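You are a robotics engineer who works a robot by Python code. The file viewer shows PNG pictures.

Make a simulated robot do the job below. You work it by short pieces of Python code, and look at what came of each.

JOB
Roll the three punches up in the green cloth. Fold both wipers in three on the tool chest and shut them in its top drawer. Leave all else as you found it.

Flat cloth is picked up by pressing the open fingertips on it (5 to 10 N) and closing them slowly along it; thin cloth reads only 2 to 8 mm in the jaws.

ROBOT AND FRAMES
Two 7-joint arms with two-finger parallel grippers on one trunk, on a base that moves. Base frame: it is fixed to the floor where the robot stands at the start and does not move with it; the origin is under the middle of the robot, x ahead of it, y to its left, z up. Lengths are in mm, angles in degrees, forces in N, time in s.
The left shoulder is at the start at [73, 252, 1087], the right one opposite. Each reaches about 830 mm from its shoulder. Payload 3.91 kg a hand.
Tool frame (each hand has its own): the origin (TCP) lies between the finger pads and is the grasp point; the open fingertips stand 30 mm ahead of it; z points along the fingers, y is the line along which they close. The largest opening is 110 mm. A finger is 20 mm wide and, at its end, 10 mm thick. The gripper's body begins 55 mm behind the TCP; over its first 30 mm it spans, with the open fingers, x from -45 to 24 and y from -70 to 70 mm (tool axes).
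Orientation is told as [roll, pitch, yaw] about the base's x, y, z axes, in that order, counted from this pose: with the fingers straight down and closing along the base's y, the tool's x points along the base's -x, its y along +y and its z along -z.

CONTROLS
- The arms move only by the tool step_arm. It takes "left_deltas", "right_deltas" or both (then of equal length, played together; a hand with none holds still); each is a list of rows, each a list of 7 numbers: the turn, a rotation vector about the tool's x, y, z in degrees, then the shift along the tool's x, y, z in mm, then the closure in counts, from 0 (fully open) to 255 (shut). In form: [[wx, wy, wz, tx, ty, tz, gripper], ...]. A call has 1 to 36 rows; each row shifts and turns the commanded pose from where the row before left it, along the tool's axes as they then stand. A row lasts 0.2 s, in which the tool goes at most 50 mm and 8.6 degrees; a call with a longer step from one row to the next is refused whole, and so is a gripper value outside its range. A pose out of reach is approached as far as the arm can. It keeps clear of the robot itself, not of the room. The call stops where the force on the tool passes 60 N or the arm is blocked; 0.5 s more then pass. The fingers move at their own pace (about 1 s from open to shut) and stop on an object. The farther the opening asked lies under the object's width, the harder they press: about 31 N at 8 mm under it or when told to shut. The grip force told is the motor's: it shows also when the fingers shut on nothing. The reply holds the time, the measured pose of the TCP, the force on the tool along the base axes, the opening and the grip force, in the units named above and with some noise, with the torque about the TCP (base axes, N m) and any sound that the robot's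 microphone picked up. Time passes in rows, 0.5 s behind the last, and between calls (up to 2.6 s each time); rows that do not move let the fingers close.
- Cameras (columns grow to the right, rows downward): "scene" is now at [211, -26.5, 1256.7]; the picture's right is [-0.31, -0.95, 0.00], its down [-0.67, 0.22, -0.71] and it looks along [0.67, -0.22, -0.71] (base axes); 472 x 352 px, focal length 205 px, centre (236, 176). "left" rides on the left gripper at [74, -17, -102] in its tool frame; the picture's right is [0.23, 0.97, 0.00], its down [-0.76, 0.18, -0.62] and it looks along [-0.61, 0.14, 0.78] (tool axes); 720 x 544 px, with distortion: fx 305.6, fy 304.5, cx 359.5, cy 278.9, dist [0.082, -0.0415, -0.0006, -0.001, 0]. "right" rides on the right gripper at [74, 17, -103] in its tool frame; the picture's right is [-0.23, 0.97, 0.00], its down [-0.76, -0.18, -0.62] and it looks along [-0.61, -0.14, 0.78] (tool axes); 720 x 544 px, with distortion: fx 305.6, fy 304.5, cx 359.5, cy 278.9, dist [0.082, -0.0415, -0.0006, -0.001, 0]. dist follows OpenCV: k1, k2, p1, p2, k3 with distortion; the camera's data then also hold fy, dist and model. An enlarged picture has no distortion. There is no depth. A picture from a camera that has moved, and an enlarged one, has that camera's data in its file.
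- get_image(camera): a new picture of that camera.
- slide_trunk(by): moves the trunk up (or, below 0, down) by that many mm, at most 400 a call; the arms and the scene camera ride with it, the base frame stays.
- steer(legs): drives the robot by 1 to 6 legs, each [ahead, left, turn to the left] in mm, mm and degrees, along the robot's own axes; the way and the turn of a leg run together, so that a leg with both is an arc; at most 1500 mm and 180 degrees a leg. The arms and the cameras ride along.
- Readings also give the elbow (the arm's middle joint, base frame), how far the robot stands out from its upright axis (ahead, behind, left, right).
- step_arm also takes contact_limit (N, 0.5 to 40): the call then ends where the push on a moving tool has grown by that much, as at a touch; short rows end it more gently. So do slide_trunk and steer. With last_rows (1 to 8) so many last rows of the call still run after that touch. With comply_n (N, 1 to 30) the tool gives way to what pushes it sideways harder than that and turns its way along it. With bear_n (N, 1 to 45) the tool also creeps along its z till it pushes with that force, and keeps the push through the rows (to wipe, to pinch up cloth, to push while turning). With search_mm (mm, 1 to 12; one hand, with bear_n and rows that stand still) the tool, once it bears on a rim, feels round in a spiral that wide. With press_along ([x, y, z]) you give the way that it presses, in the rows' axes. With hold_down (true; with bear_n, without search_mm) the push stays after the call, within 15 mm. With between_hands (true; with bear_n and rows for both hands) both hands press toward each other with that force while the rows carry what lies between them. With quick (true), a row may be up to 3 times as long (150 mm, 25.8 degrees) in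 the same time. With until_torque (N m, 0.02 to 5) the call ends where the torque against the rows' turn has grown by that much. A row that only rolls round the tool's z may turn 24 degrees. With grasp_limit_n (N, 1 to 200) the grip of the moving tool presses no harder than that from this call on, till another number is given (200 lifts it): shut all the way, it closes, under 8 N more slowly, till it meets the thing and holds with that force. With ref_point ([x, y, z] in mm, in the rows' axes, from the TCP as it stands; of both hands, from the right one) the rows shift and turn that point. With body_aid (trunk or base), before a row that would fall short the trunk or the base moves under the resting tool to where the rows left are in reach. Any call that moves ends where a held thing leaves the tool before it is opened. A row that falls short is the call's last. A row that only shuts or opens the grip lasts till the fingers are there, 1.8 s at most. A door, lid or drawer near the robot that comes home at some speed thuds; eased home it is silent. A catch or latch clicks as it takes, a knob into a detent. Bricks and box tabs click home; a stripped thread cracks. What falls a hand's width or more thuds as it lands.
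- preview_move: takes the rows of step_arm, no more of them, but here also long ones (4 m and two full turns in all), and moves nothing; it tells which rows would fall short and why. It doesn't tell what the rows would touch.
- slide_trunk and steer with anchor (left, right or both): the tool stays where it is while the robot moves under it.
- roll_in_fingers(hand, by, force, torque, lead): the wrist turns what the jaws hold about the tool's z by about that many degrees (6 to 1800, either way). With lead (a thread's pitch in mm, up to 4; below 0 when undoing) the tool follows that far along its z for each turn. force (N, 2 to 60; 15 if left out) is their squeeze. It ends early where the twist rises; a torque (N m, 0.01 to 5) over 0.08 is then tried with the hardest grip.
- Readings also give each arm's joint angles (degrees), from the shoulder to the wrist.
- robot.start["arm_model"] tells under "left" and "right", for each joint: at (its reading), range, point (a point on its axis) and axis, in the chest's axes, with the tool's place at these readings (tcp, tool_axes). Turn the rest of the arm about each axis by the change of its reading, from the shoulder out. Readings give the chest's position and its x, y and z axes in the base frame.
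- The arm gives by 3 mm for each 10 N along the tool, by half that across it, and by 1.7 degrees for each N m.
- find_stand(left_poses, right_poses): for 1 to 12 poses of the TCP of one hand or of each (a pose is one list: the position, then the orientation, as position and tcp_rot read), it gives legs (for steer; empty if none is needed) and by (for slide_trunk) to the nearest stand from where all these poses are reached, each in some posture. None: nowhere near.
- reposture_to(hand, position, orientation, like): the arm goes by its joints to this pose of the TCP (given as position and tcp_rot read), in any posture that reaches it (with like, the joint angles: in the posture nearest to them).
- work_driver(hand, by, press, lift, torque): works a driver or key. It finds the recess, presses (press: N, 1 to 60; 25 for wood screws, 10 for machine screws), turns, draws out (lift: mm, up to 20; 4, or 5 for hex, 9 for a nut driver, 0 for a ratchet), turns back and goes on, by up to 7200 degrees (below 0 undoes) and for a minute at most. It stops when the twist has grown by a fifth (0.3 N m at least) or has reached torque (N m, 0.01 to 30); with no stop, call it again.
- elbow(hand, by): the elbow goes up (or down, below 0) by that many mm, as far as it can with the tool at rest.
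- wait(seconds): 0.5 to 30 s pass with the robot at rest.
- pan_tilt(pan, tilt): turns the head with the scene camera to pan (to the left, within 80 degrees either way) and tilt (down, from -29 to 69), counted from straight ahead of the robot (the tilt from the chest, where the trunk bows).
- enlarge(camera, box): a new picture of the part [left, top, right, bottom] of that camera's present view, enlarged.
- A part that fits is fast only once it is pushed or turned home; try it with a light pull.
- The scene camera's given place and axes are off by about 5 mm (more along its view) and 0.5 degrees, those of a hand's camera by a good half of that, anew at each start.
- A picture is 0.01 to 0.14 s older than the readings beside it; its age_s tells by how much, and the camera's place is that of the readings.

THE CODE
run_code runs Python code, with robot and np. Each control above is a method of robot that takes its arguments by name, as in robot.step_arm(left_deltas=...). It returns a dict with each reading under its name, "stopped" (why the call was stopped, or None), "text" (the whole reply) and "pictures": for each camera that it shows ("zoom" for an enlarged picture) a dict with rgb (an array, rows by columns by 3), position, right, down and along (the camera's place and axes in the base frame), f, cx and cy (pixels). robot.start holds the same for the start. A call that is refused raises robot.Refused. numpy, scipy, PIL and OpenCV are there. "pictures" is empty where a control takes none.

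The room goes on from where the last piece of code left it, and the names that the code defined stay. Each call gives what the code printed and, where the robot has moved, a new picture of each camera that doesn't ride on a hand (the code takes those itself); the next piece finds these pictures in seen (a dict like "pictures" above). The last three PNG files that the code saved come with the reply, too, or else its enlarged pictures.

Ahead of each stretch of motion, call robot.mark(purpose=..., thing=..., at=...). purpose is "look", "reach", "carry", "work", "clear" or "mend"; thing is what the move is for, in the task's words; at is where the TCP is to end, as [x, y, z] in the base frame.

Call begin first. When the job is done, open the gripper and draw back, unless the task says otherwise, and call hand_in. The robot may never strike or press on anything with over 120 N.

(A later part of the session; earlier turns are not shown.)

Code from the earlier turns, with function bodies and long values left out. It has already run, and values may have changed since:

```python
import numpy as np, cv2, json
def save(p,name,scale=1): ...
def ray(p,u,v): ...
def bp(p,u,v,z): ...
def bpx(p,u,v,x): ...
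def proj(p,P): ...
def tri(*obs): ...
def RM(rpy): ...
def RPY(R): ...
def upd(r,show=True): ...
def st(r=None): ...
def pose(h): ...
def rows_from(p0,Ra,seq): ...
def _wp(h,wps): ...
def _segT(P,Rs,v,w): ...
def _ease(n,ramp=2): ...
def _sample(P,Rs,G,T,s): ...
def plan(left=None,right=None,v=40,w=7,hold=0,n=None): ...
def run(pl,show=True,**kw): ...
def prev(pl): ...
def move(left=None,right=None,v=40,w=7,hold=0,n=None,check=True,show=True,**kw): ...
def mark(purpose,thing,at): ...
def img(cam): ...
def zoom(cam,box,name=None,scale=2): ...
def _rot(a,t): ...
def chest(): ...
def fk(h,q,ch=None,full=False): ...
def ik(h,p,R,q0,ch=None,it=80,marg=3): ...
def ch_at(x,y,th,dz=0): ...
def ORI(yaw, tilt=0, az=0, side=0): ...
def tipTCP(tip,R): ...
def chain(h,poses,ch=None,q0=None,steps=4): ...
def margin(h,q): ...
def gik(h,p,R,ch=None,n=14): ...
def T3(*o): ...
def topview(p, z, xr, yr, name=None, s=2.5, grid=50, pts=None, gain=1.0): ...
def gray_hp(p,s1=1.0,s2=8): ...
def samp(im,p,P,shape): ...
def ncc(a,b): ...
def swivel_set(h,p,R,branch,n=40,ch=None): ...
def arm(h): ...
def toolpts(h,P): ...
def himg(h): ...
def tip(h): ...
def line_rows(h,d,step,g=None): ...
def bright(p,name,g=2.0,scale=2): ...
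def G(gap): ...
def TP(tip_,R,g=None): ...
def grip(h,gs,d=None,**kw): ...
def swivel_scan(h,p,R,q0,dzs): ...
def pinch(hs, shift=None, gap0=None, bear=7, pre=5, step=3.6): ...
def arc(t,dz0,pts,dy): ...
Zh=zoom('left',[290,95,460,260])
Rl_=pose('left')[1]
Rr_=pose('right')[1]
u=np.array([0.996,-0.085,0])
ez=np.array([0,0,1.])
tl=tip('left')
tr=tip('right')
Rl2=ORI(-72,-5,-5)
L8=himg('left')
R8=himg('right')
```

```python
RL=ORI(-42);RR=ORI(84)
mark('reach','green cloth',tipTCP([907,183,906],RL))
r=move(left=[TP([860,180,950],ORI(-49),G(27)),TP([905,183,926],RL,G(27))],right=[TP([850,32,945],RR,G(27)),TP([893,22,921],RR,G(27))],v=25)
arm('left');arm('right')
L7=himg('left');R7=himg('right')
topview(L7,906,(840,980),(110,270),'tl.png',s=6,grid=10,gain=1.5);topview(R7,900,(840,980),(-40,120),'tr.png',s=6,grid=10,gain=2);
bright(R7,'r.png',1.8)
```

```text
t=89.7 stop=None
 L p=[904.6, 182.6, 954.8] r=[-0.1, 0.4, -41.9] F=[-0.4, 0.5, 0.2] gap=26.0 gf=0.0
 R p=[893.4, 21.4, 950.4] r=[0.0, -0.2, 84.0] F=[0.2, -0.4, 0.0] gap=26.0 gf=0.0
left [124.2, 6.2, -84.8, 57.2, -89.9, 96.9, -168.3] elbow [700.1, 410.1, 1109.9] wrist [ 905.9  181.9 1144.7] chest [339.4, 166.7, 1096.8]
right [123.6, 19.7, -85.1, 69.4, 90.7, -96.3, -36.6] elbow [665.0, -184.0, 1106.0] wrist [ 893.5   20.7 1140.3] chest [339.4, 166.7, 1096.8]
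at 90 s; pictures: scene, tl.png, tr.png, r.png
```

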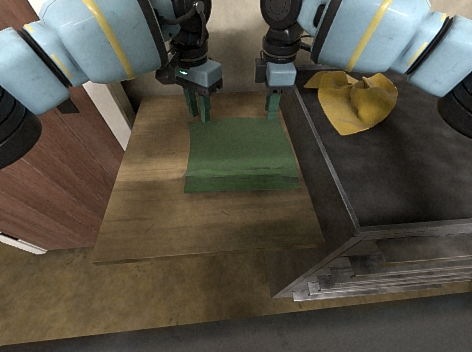

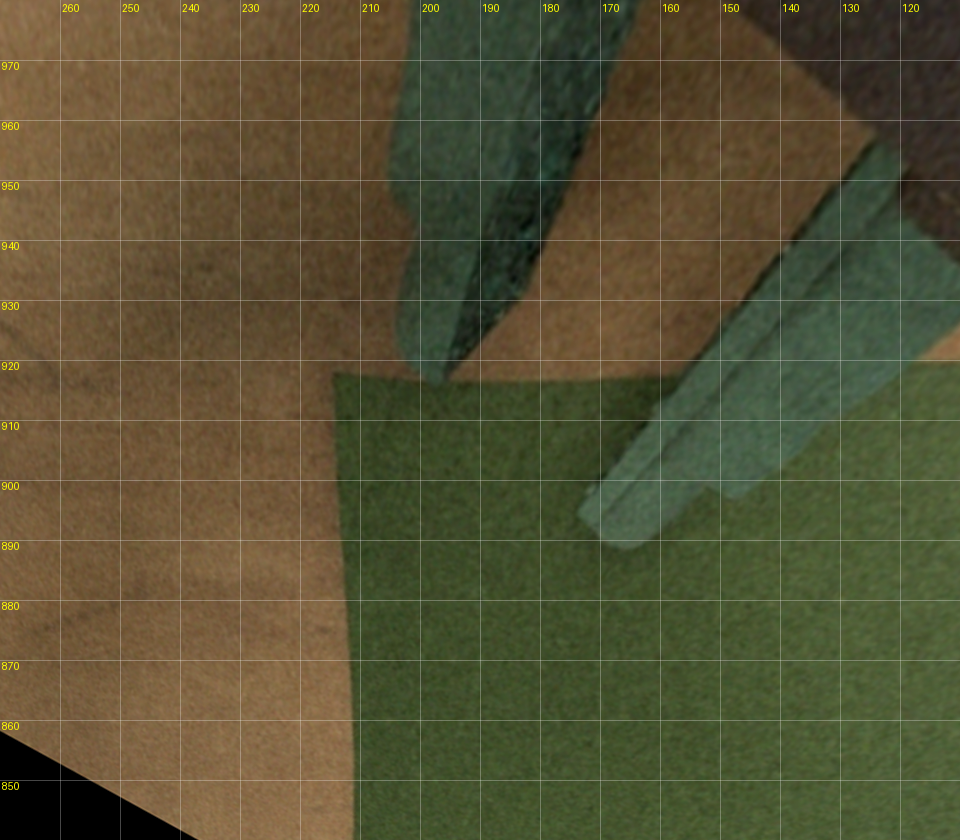

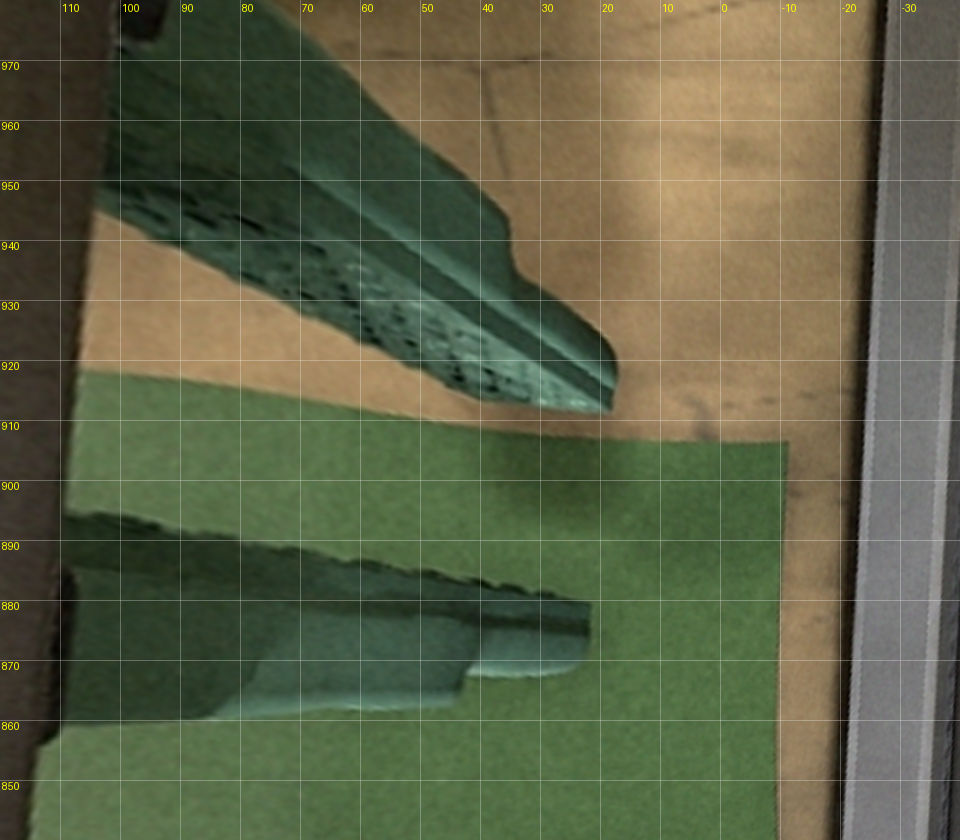

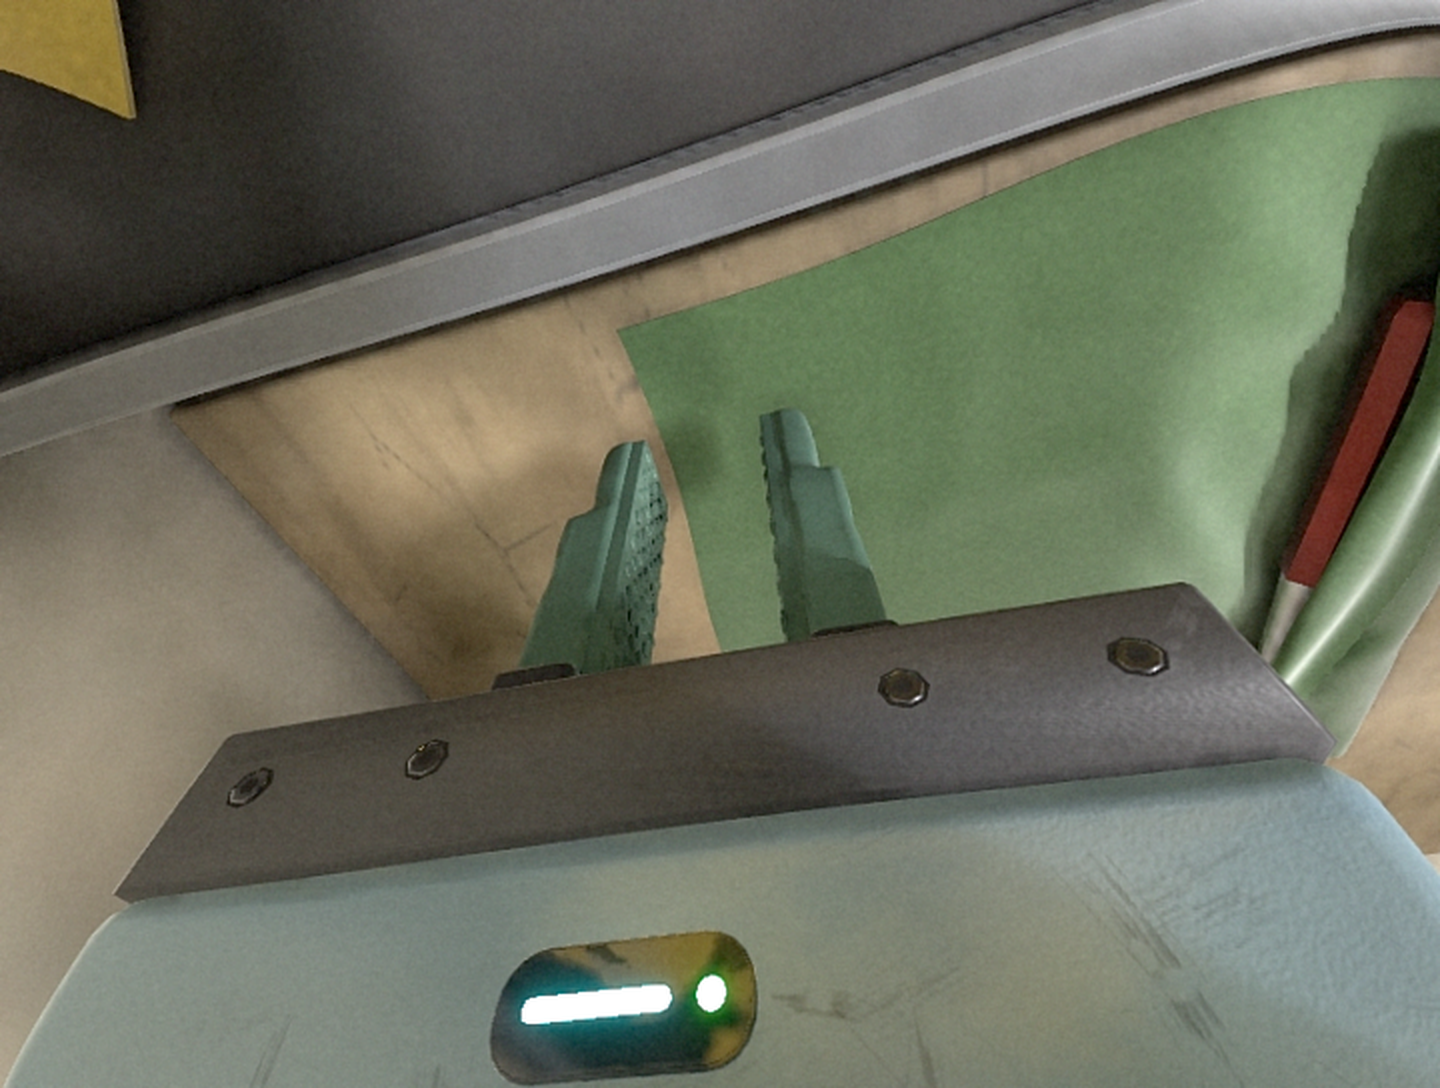

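```python
print('p3',bp(R7,1412/2,305/2,906),bp(R7,1297/2,583/2,906))
r=move(left=[TP([901,184,909],RL)],right=[TP([889,21.5,903],RR)],v=9,show=False)
mark('work','green cloth',tipTCP([612,196,912],RL))
r=pinch(['left','right'],shift={'left':[-7,-7,0],'right':[-11,1,0]})
print(tip('left'),tip('right'))
L8=himg('left');R8=himg('right');bright(L8,'l.png',1.3);bright(R8,'r.png',1.6)
```

```text
p3 [731.9  42.5 906. ] [738.8 128.4 906. ]
t=93.9 stop=None
 L p=[894.7, 178.0, 935.6] r=[0.1, -0.4, -42.2] F=[0.4, 1.2, 6.9] gap=2.1 gf=13.2
 R p=[877.7, 23.4, 929.7] r=[-0.4, -0.1, 83.9] F=[2.0, -0.3, 6.8] gap=2.1 gf=10.8
[894.9 177.9 905.6] [877.9  23.4 899.7]
at 94 s; pictures: scene, l.png, r.png
```

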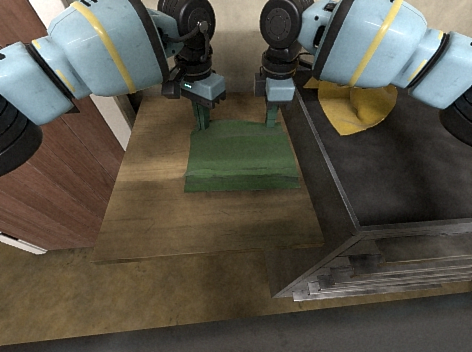

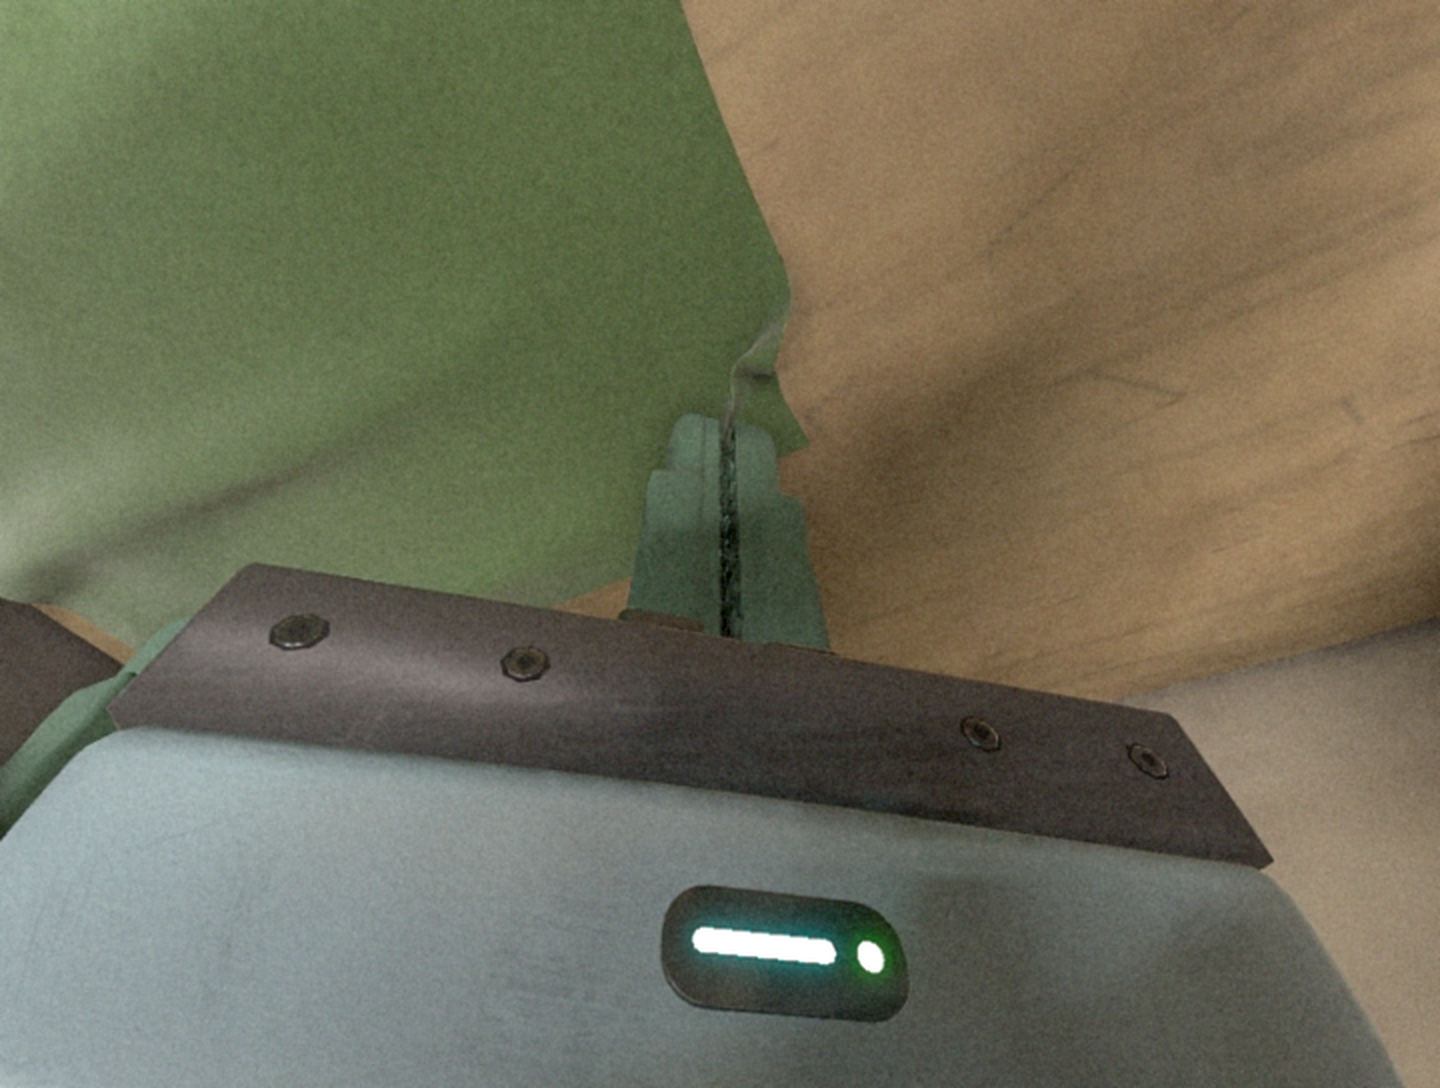

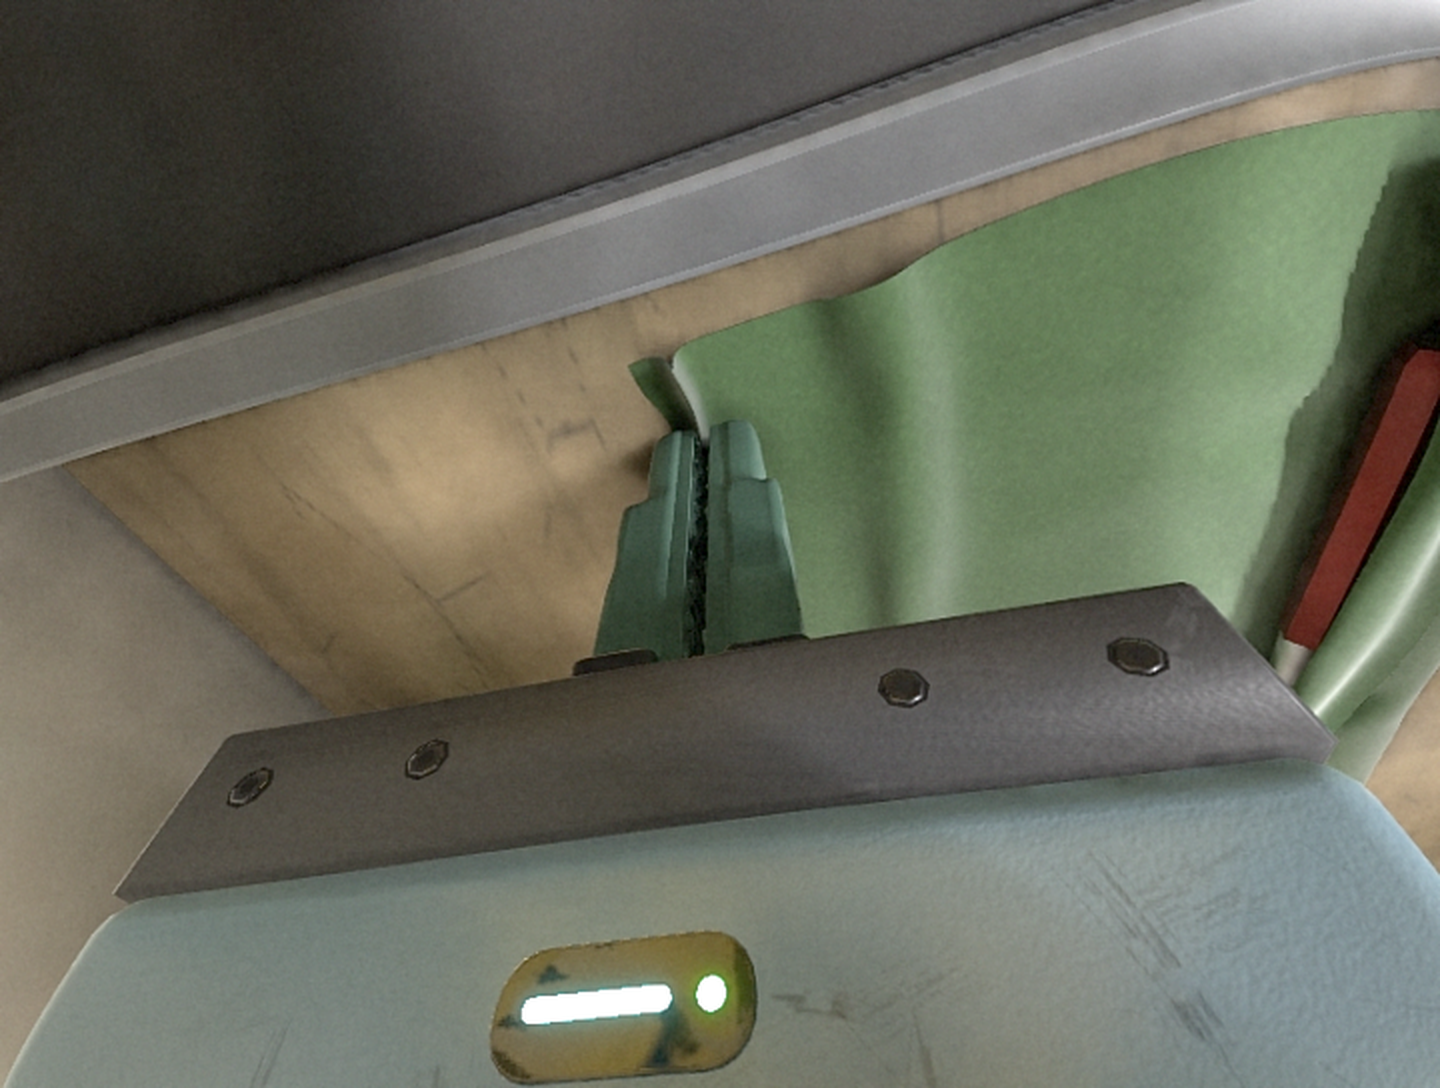

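```python
tl=tip('left');tr=tip('right')
u=np.array([np.cos(np.radians(-4.3)),np.sin(np.radians(-4.3)),0])
pts=[(144,14),(125,50),(75,100),(10,118),(-58,100),(-100,58),(-114,32)]
yl=[-42,-43,-46,-50,-54,-58,-60]
wl=[TP(tl+(a-148)*u+(b+2)*ez,ORI(y)) for (a,b),y in zip(pts,yl)]
wr=[TP(tr+(a-148)*u+(b+2)*ez+np.array([0,min(2,i*0.5),0]),RR) for i,(a,b) in enumerate(pts)]
r=move(left=wl,right=wr,v=24,w=4)
L8=himg('left');R8=himg('right');bright(L8,'l.png',1.3);bright(R8,'r.png',1.6)
Zs=zoom('scene',[165,140,335,267],'z.png',3)
```

```text
t=97.8 stop=None
 L p=[633.6, 196.3, 966.9] r=[0.2, 0.3, -59.6] F=[0.0, 0.2, -0.2] gap=2.1 gf=13.1
 R p=[616.9, 44.4, 961.0] r=[0.4, 0.1, 84.4] F=[0.4, -0.1, 0.4] gap=2.1 gf=10.7
at 100 s; pictures: scene, l.png, r.png, z.png
```

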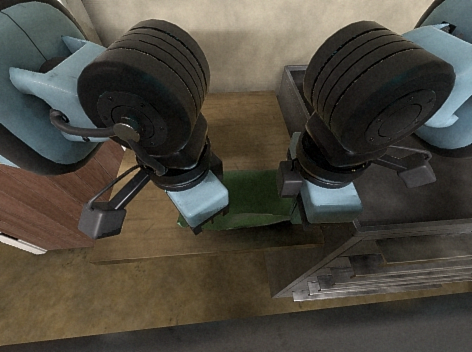

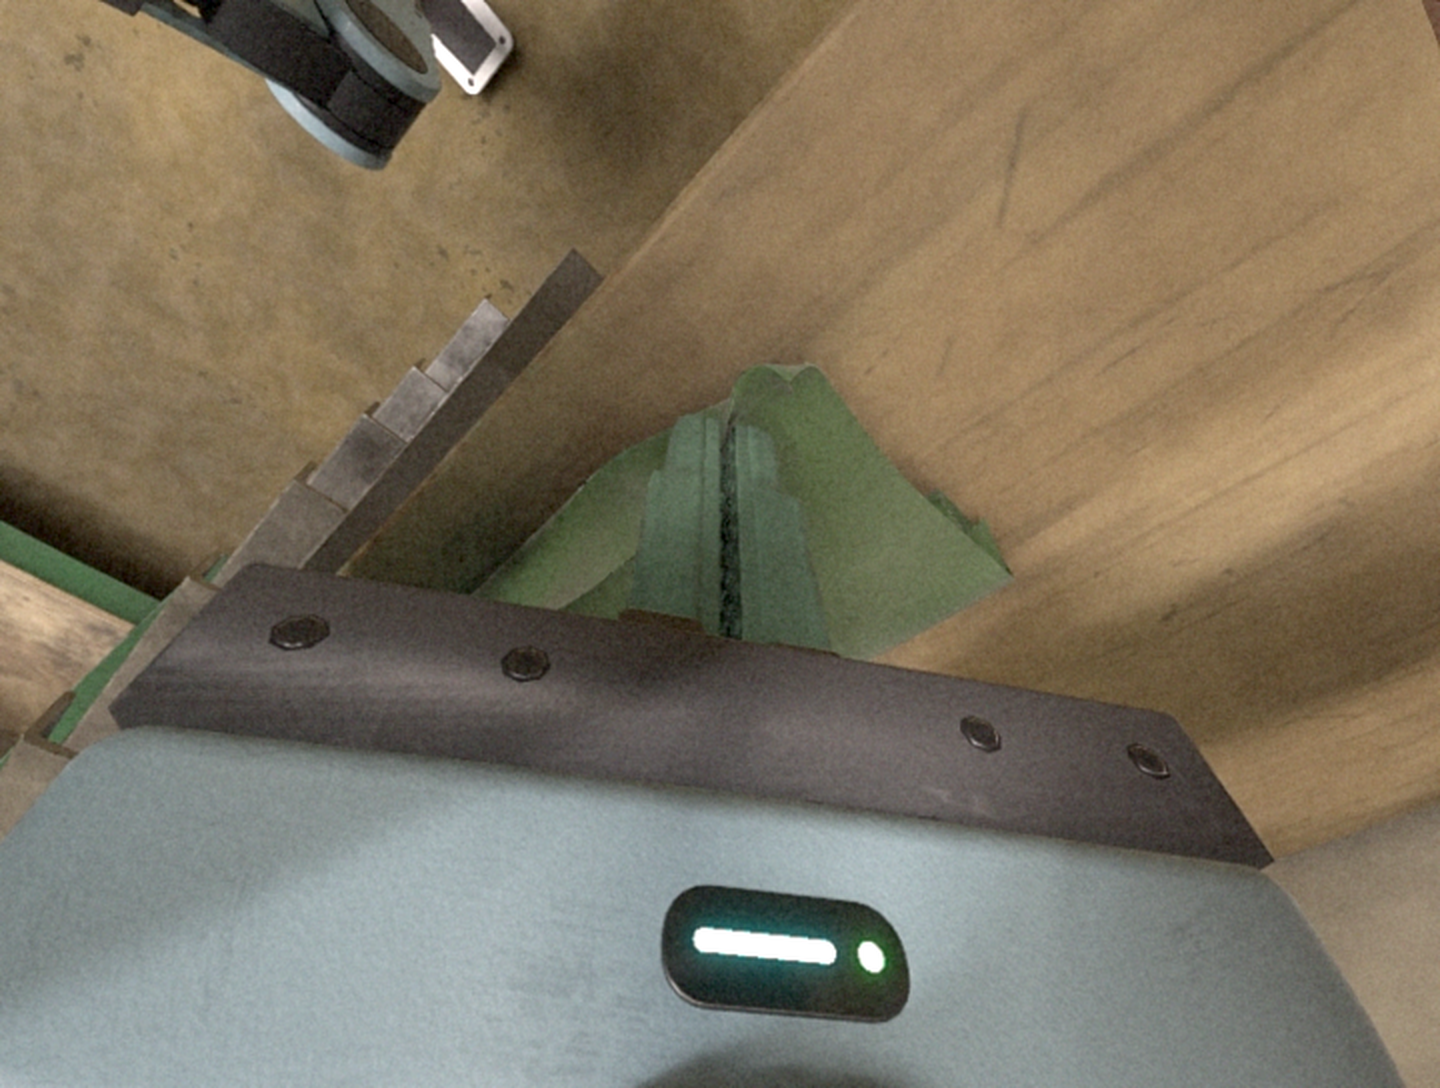

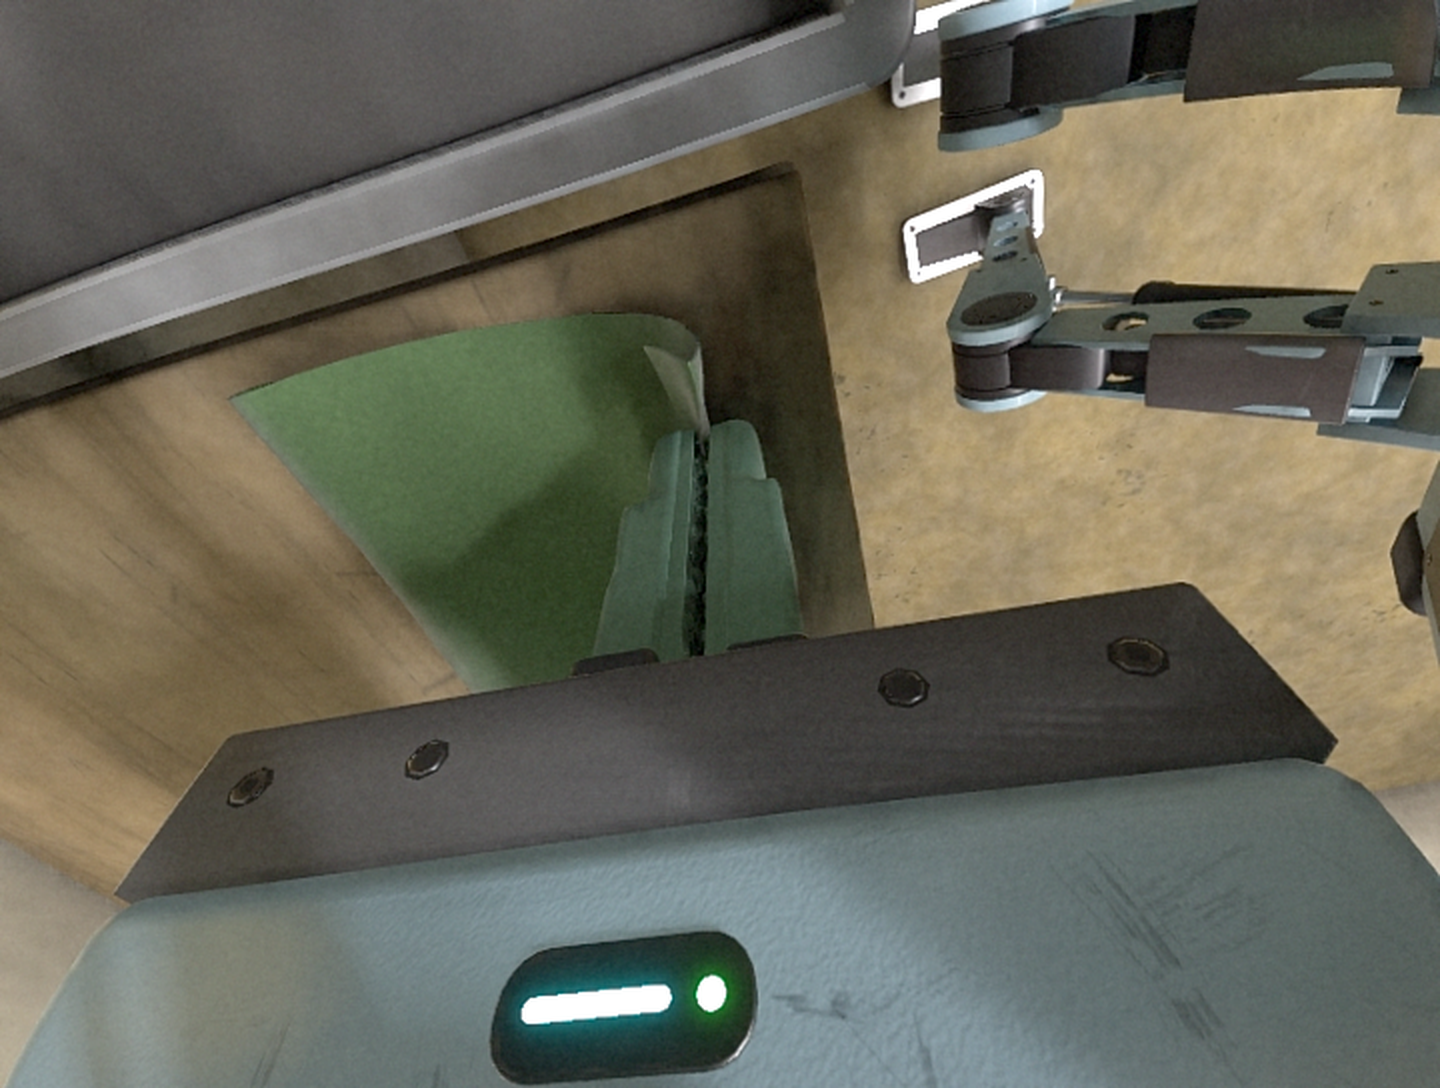

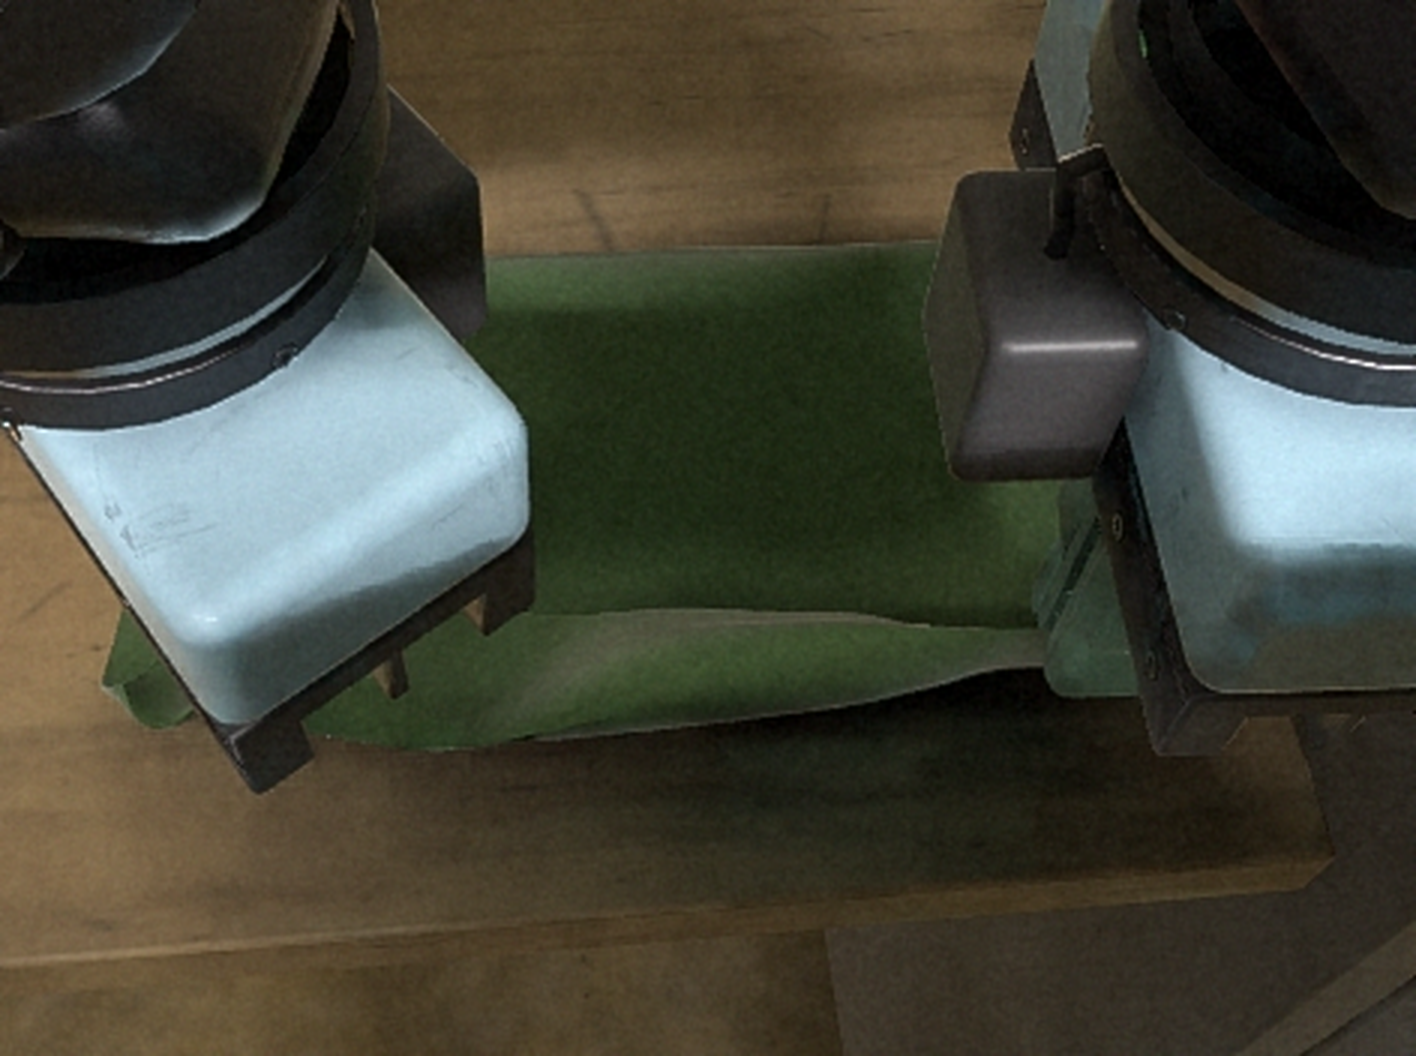

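```python
print('front fold R',bp(R8,232/2,398/2,905),bp(R8,470/2,690/2,910),'L',bp(L8,1013/2,575/2,911))
tl=tip('left');tr=tip('right')
RL=ORI(-68)
r=move(left=[TP(tl-7*u-12*ez,ORI(-64)),TP([*(tl-9*u)[:2],910],RL)],right=[TP(tr-6*u-12*ez,RR),TP([*(tr-7*u)[:2],904],RR)],v=7)
tl=tip('left');tr=tip('right')
mark('clear','green cloth',tipTCP(tl-40*u+30*ez,RL))
r=move(left=[TP(tl-4*u-1*ez,RL,G(20)),TP(tl-12*u-1.5*ez,RL,G(24)),TP(tl-36*u-1.5*ez,RL),TP(tl-40*u+25*ez+[0,10,0],RL)],right=[TP(tr-4*u-1*ez,RR,G(20)),TP(tr-12*u-1.5*ez,RR,G(24)),TP(tr-36*u-1.5*ez,RR),TP(tr-38*u+25*ez,RR)],v=7)
L8=himg('left');R8=himg('right');bright(L8,'l.png',1.3);bright(R8,'r.png',1.6)
```

```text
front fold R [734.9  -1.7 905. ] [737.6 118.  910. ] L [746.5 222.6 911. ]
t=101.6 stop=None
 L p=[624.6, 197.2, 939.8] r=[0.0, -0.1, -68.1] F=[0.3, 0.1, 0.1] gap=2.1 gf=12.9
 R p=[609.7, 44.6, 934.0] r=[-0.1, 0.1, 83.8] F=[0.4, 0.0, 0.3] gap=2.1 gf=11.2
t=104.4 stop=None
 L p=[584.5, 210.3, 964.7] r=[0.0, -0.1, -68.1] F=[-0.1, 0.1, -0.3] gap=23.1 gf=0.0
 R p=[571.9, 47.2, 959.7] r=[-0.1, 0.1, 83.9] F=[0.1, -0.1, 0.0] gap=23.9 gf=0.0
at 104 s; pictures: scene, l.png, r.png
```

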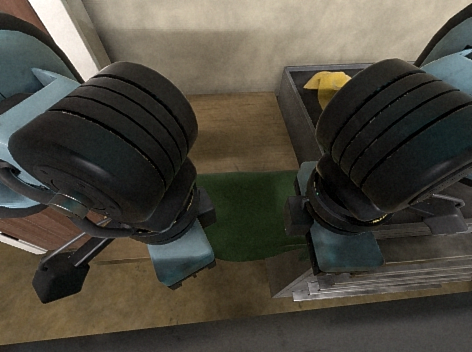

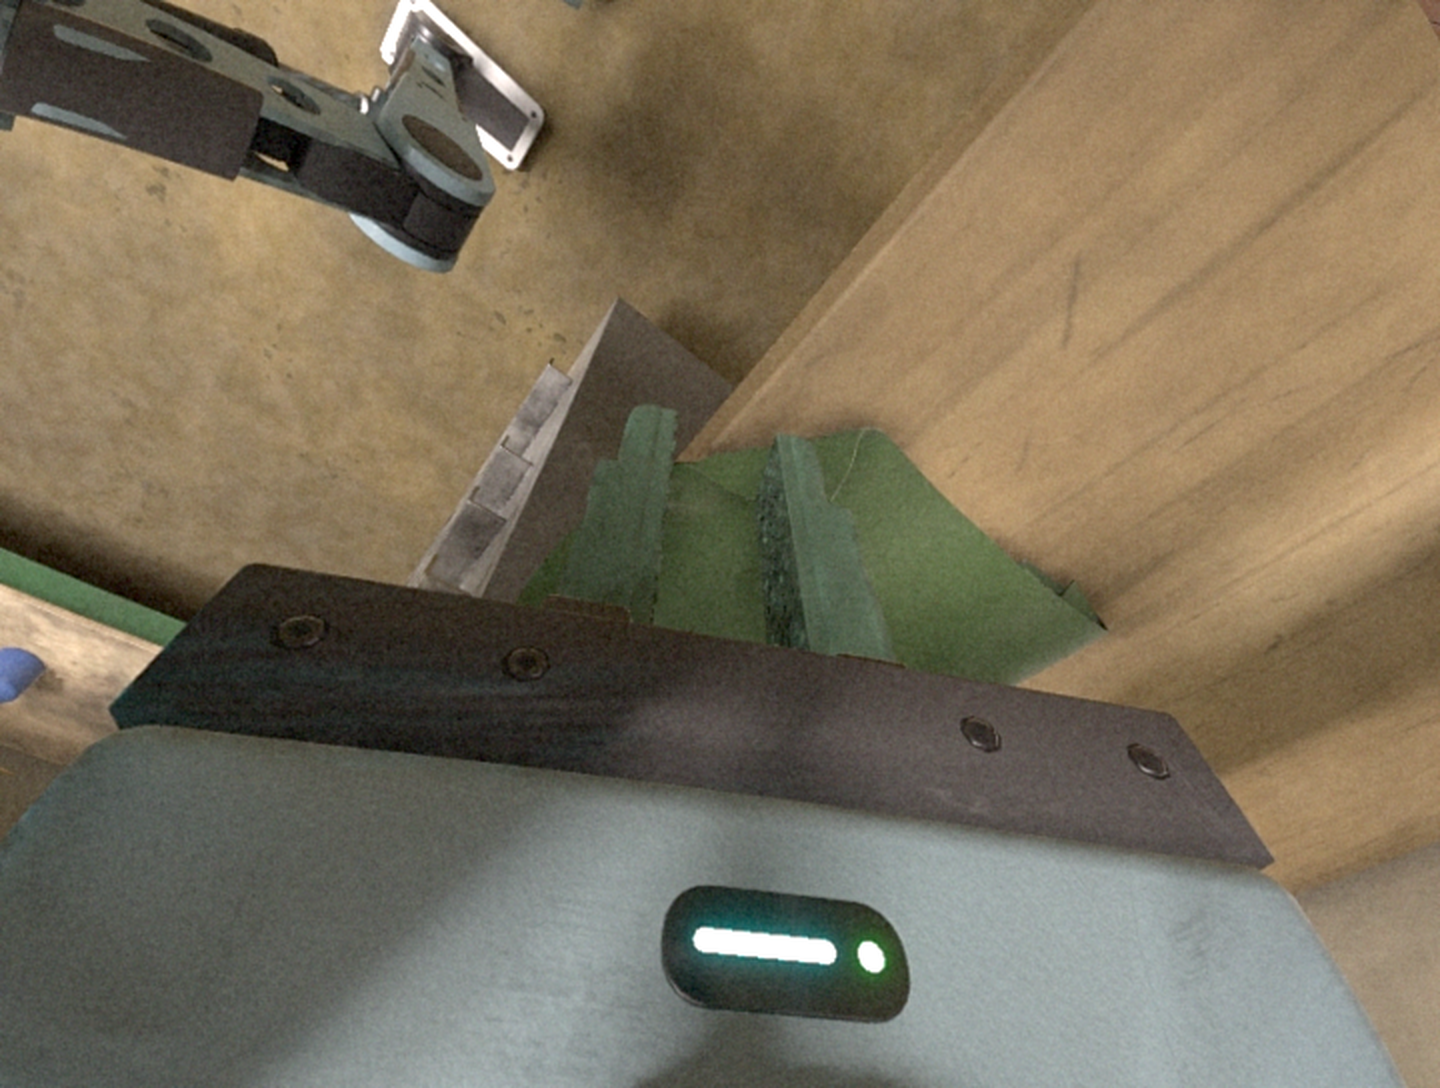

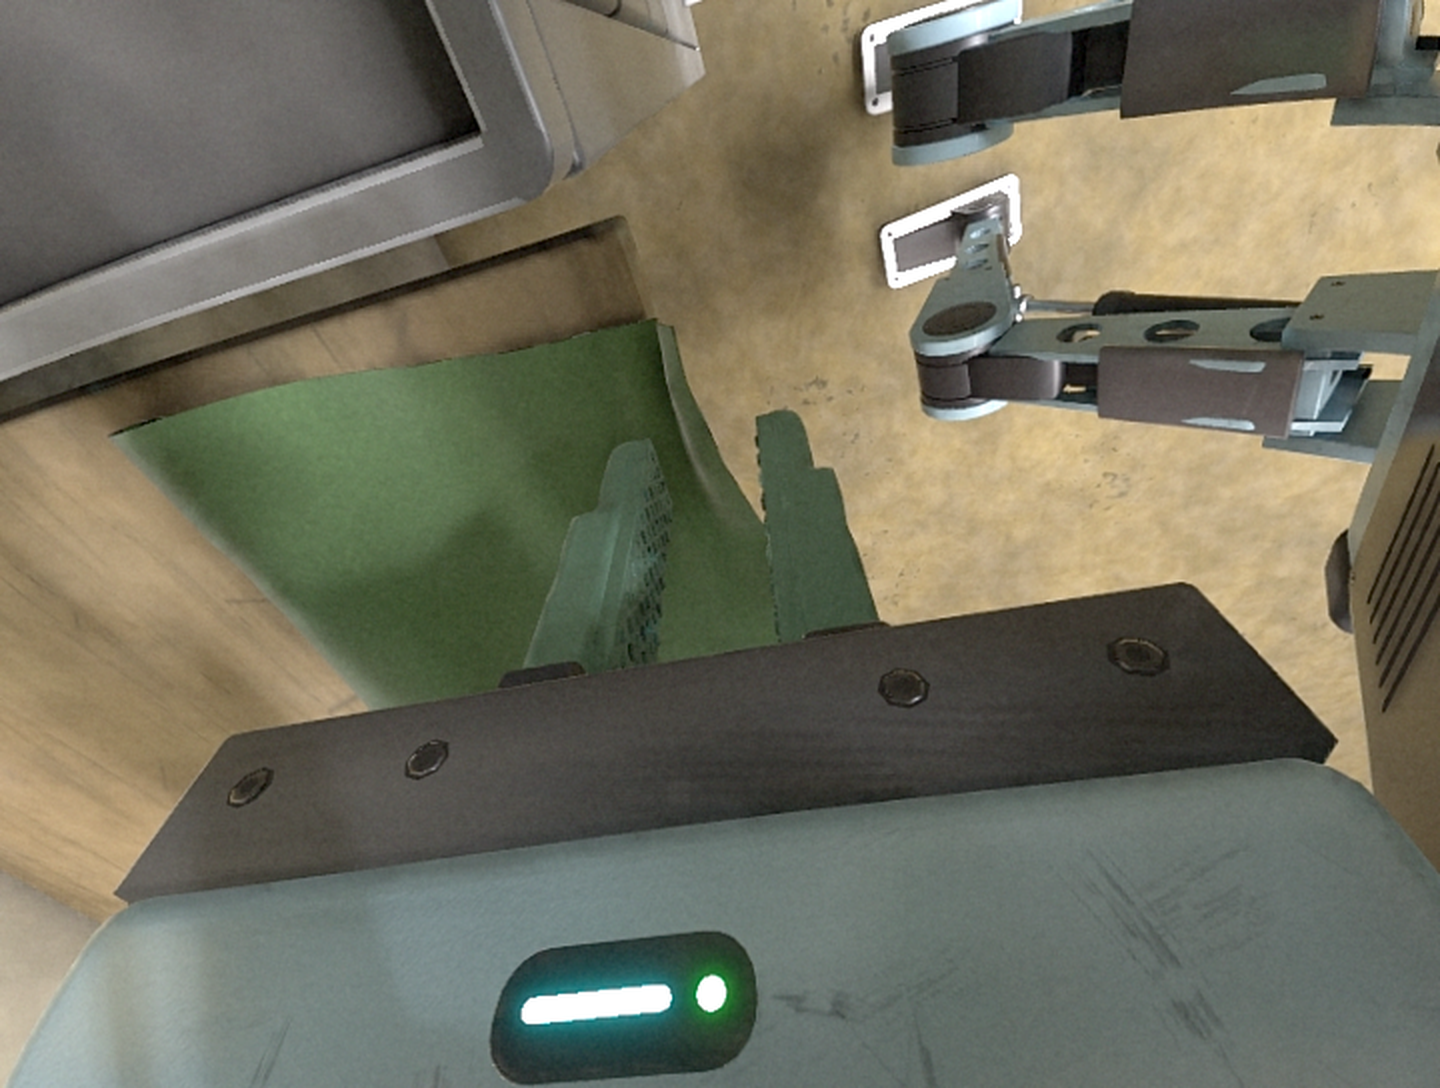

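```python
RR=ORI(85.5)
Rpark=ORI(-85,0,-4,-35)
print(RPY(Rpark),Rpark[:,2])
pl=plan(left=[TP([630,270,960],ORI(-72,0,-4,-12),100),TP([712,315,940],Rpark,0)],right=[TP([630,75,960],RR,G(55)),TP([714,119,945],RR,G(72))],v=28,w=6)
t=prev(pl);print(t)
if 'every row' in t:
    mark('reach','rolled bundle of punches',tipTCP([714,119,902.5],RR))
    r=run(pl);arm('left')
    L9=himg('left');R9=himg('right');bright(L9,'l.png',1.3);bright(R9,'r.png',1.6)
    Zs=zoom('scene',[165,140,335,267],'z.png',3)
```

```text
[ -6.3 -34.5 -83.1] [-0.  -0.6 -0.8]
left hand would fall short: row 7, 8, 9, 10 (row 7: joint 7 at its end (1 is at the shoulder); short by 18.0 mm and 5.0 degrees; another posture of the arm reaches the last pose; with body_aid the robot looks for a place from which the rows are in reach)
at 104 s; pictures: scene
```

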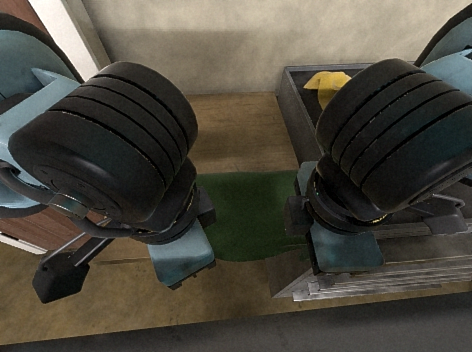

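```python
Rpark=ORI(-62,33,-62)
print(RPY(Rpark),Rpark[:,2])
pl=plan(left=[TP([625,265,960],ORI(-65,12,-62),100),TP([675,305,940],Rpark,0)],right=[TP([630,75,960],RR,G(55)),TP([714,119,945],RR,G(72))],v=28,w=6)
t=prev(pl);print(t)
if 'every row' in t:
    mark('reach','rolled bundle of punches',tipTCP([714,119,902.5],RR))
    r=run(pl);arm('left')
    L9=himg('left');R9=himg('right');bright(L9,'l.png',1.3);bright(R9,'r.png',1.6)
    Zs=zoom('scene',[165,140,335,267],'z.png',3)
```

```text
[  0. -33. -62.] [ 0.3 -0.5 -0.8]
every row is in reach
t=107.1 stop=None
 L p=[668.9, 319.6, 964.5] r=[-0.4, -32.9, -61.9] F=[0.0, 0.4, 0.0] gap=110.0 gf=0.1
 R p=[713.8, 119.2, 975.0] r=[0.1, -0.3, 85.5] F=[0.1, -0.1, 0.0] gap=70.2 gf=0.1
left [112.1, 66.3, -71.2, 143.8, -93.2, 67.8, -160.9] elbow [539.2, 704.0, 1070.8] wrist [ 621.2  411.2 1123.7] chest [339.2, 166.7, 1095.8]
at 107 s; pictures: scene, l.png, r.png, z.png
```

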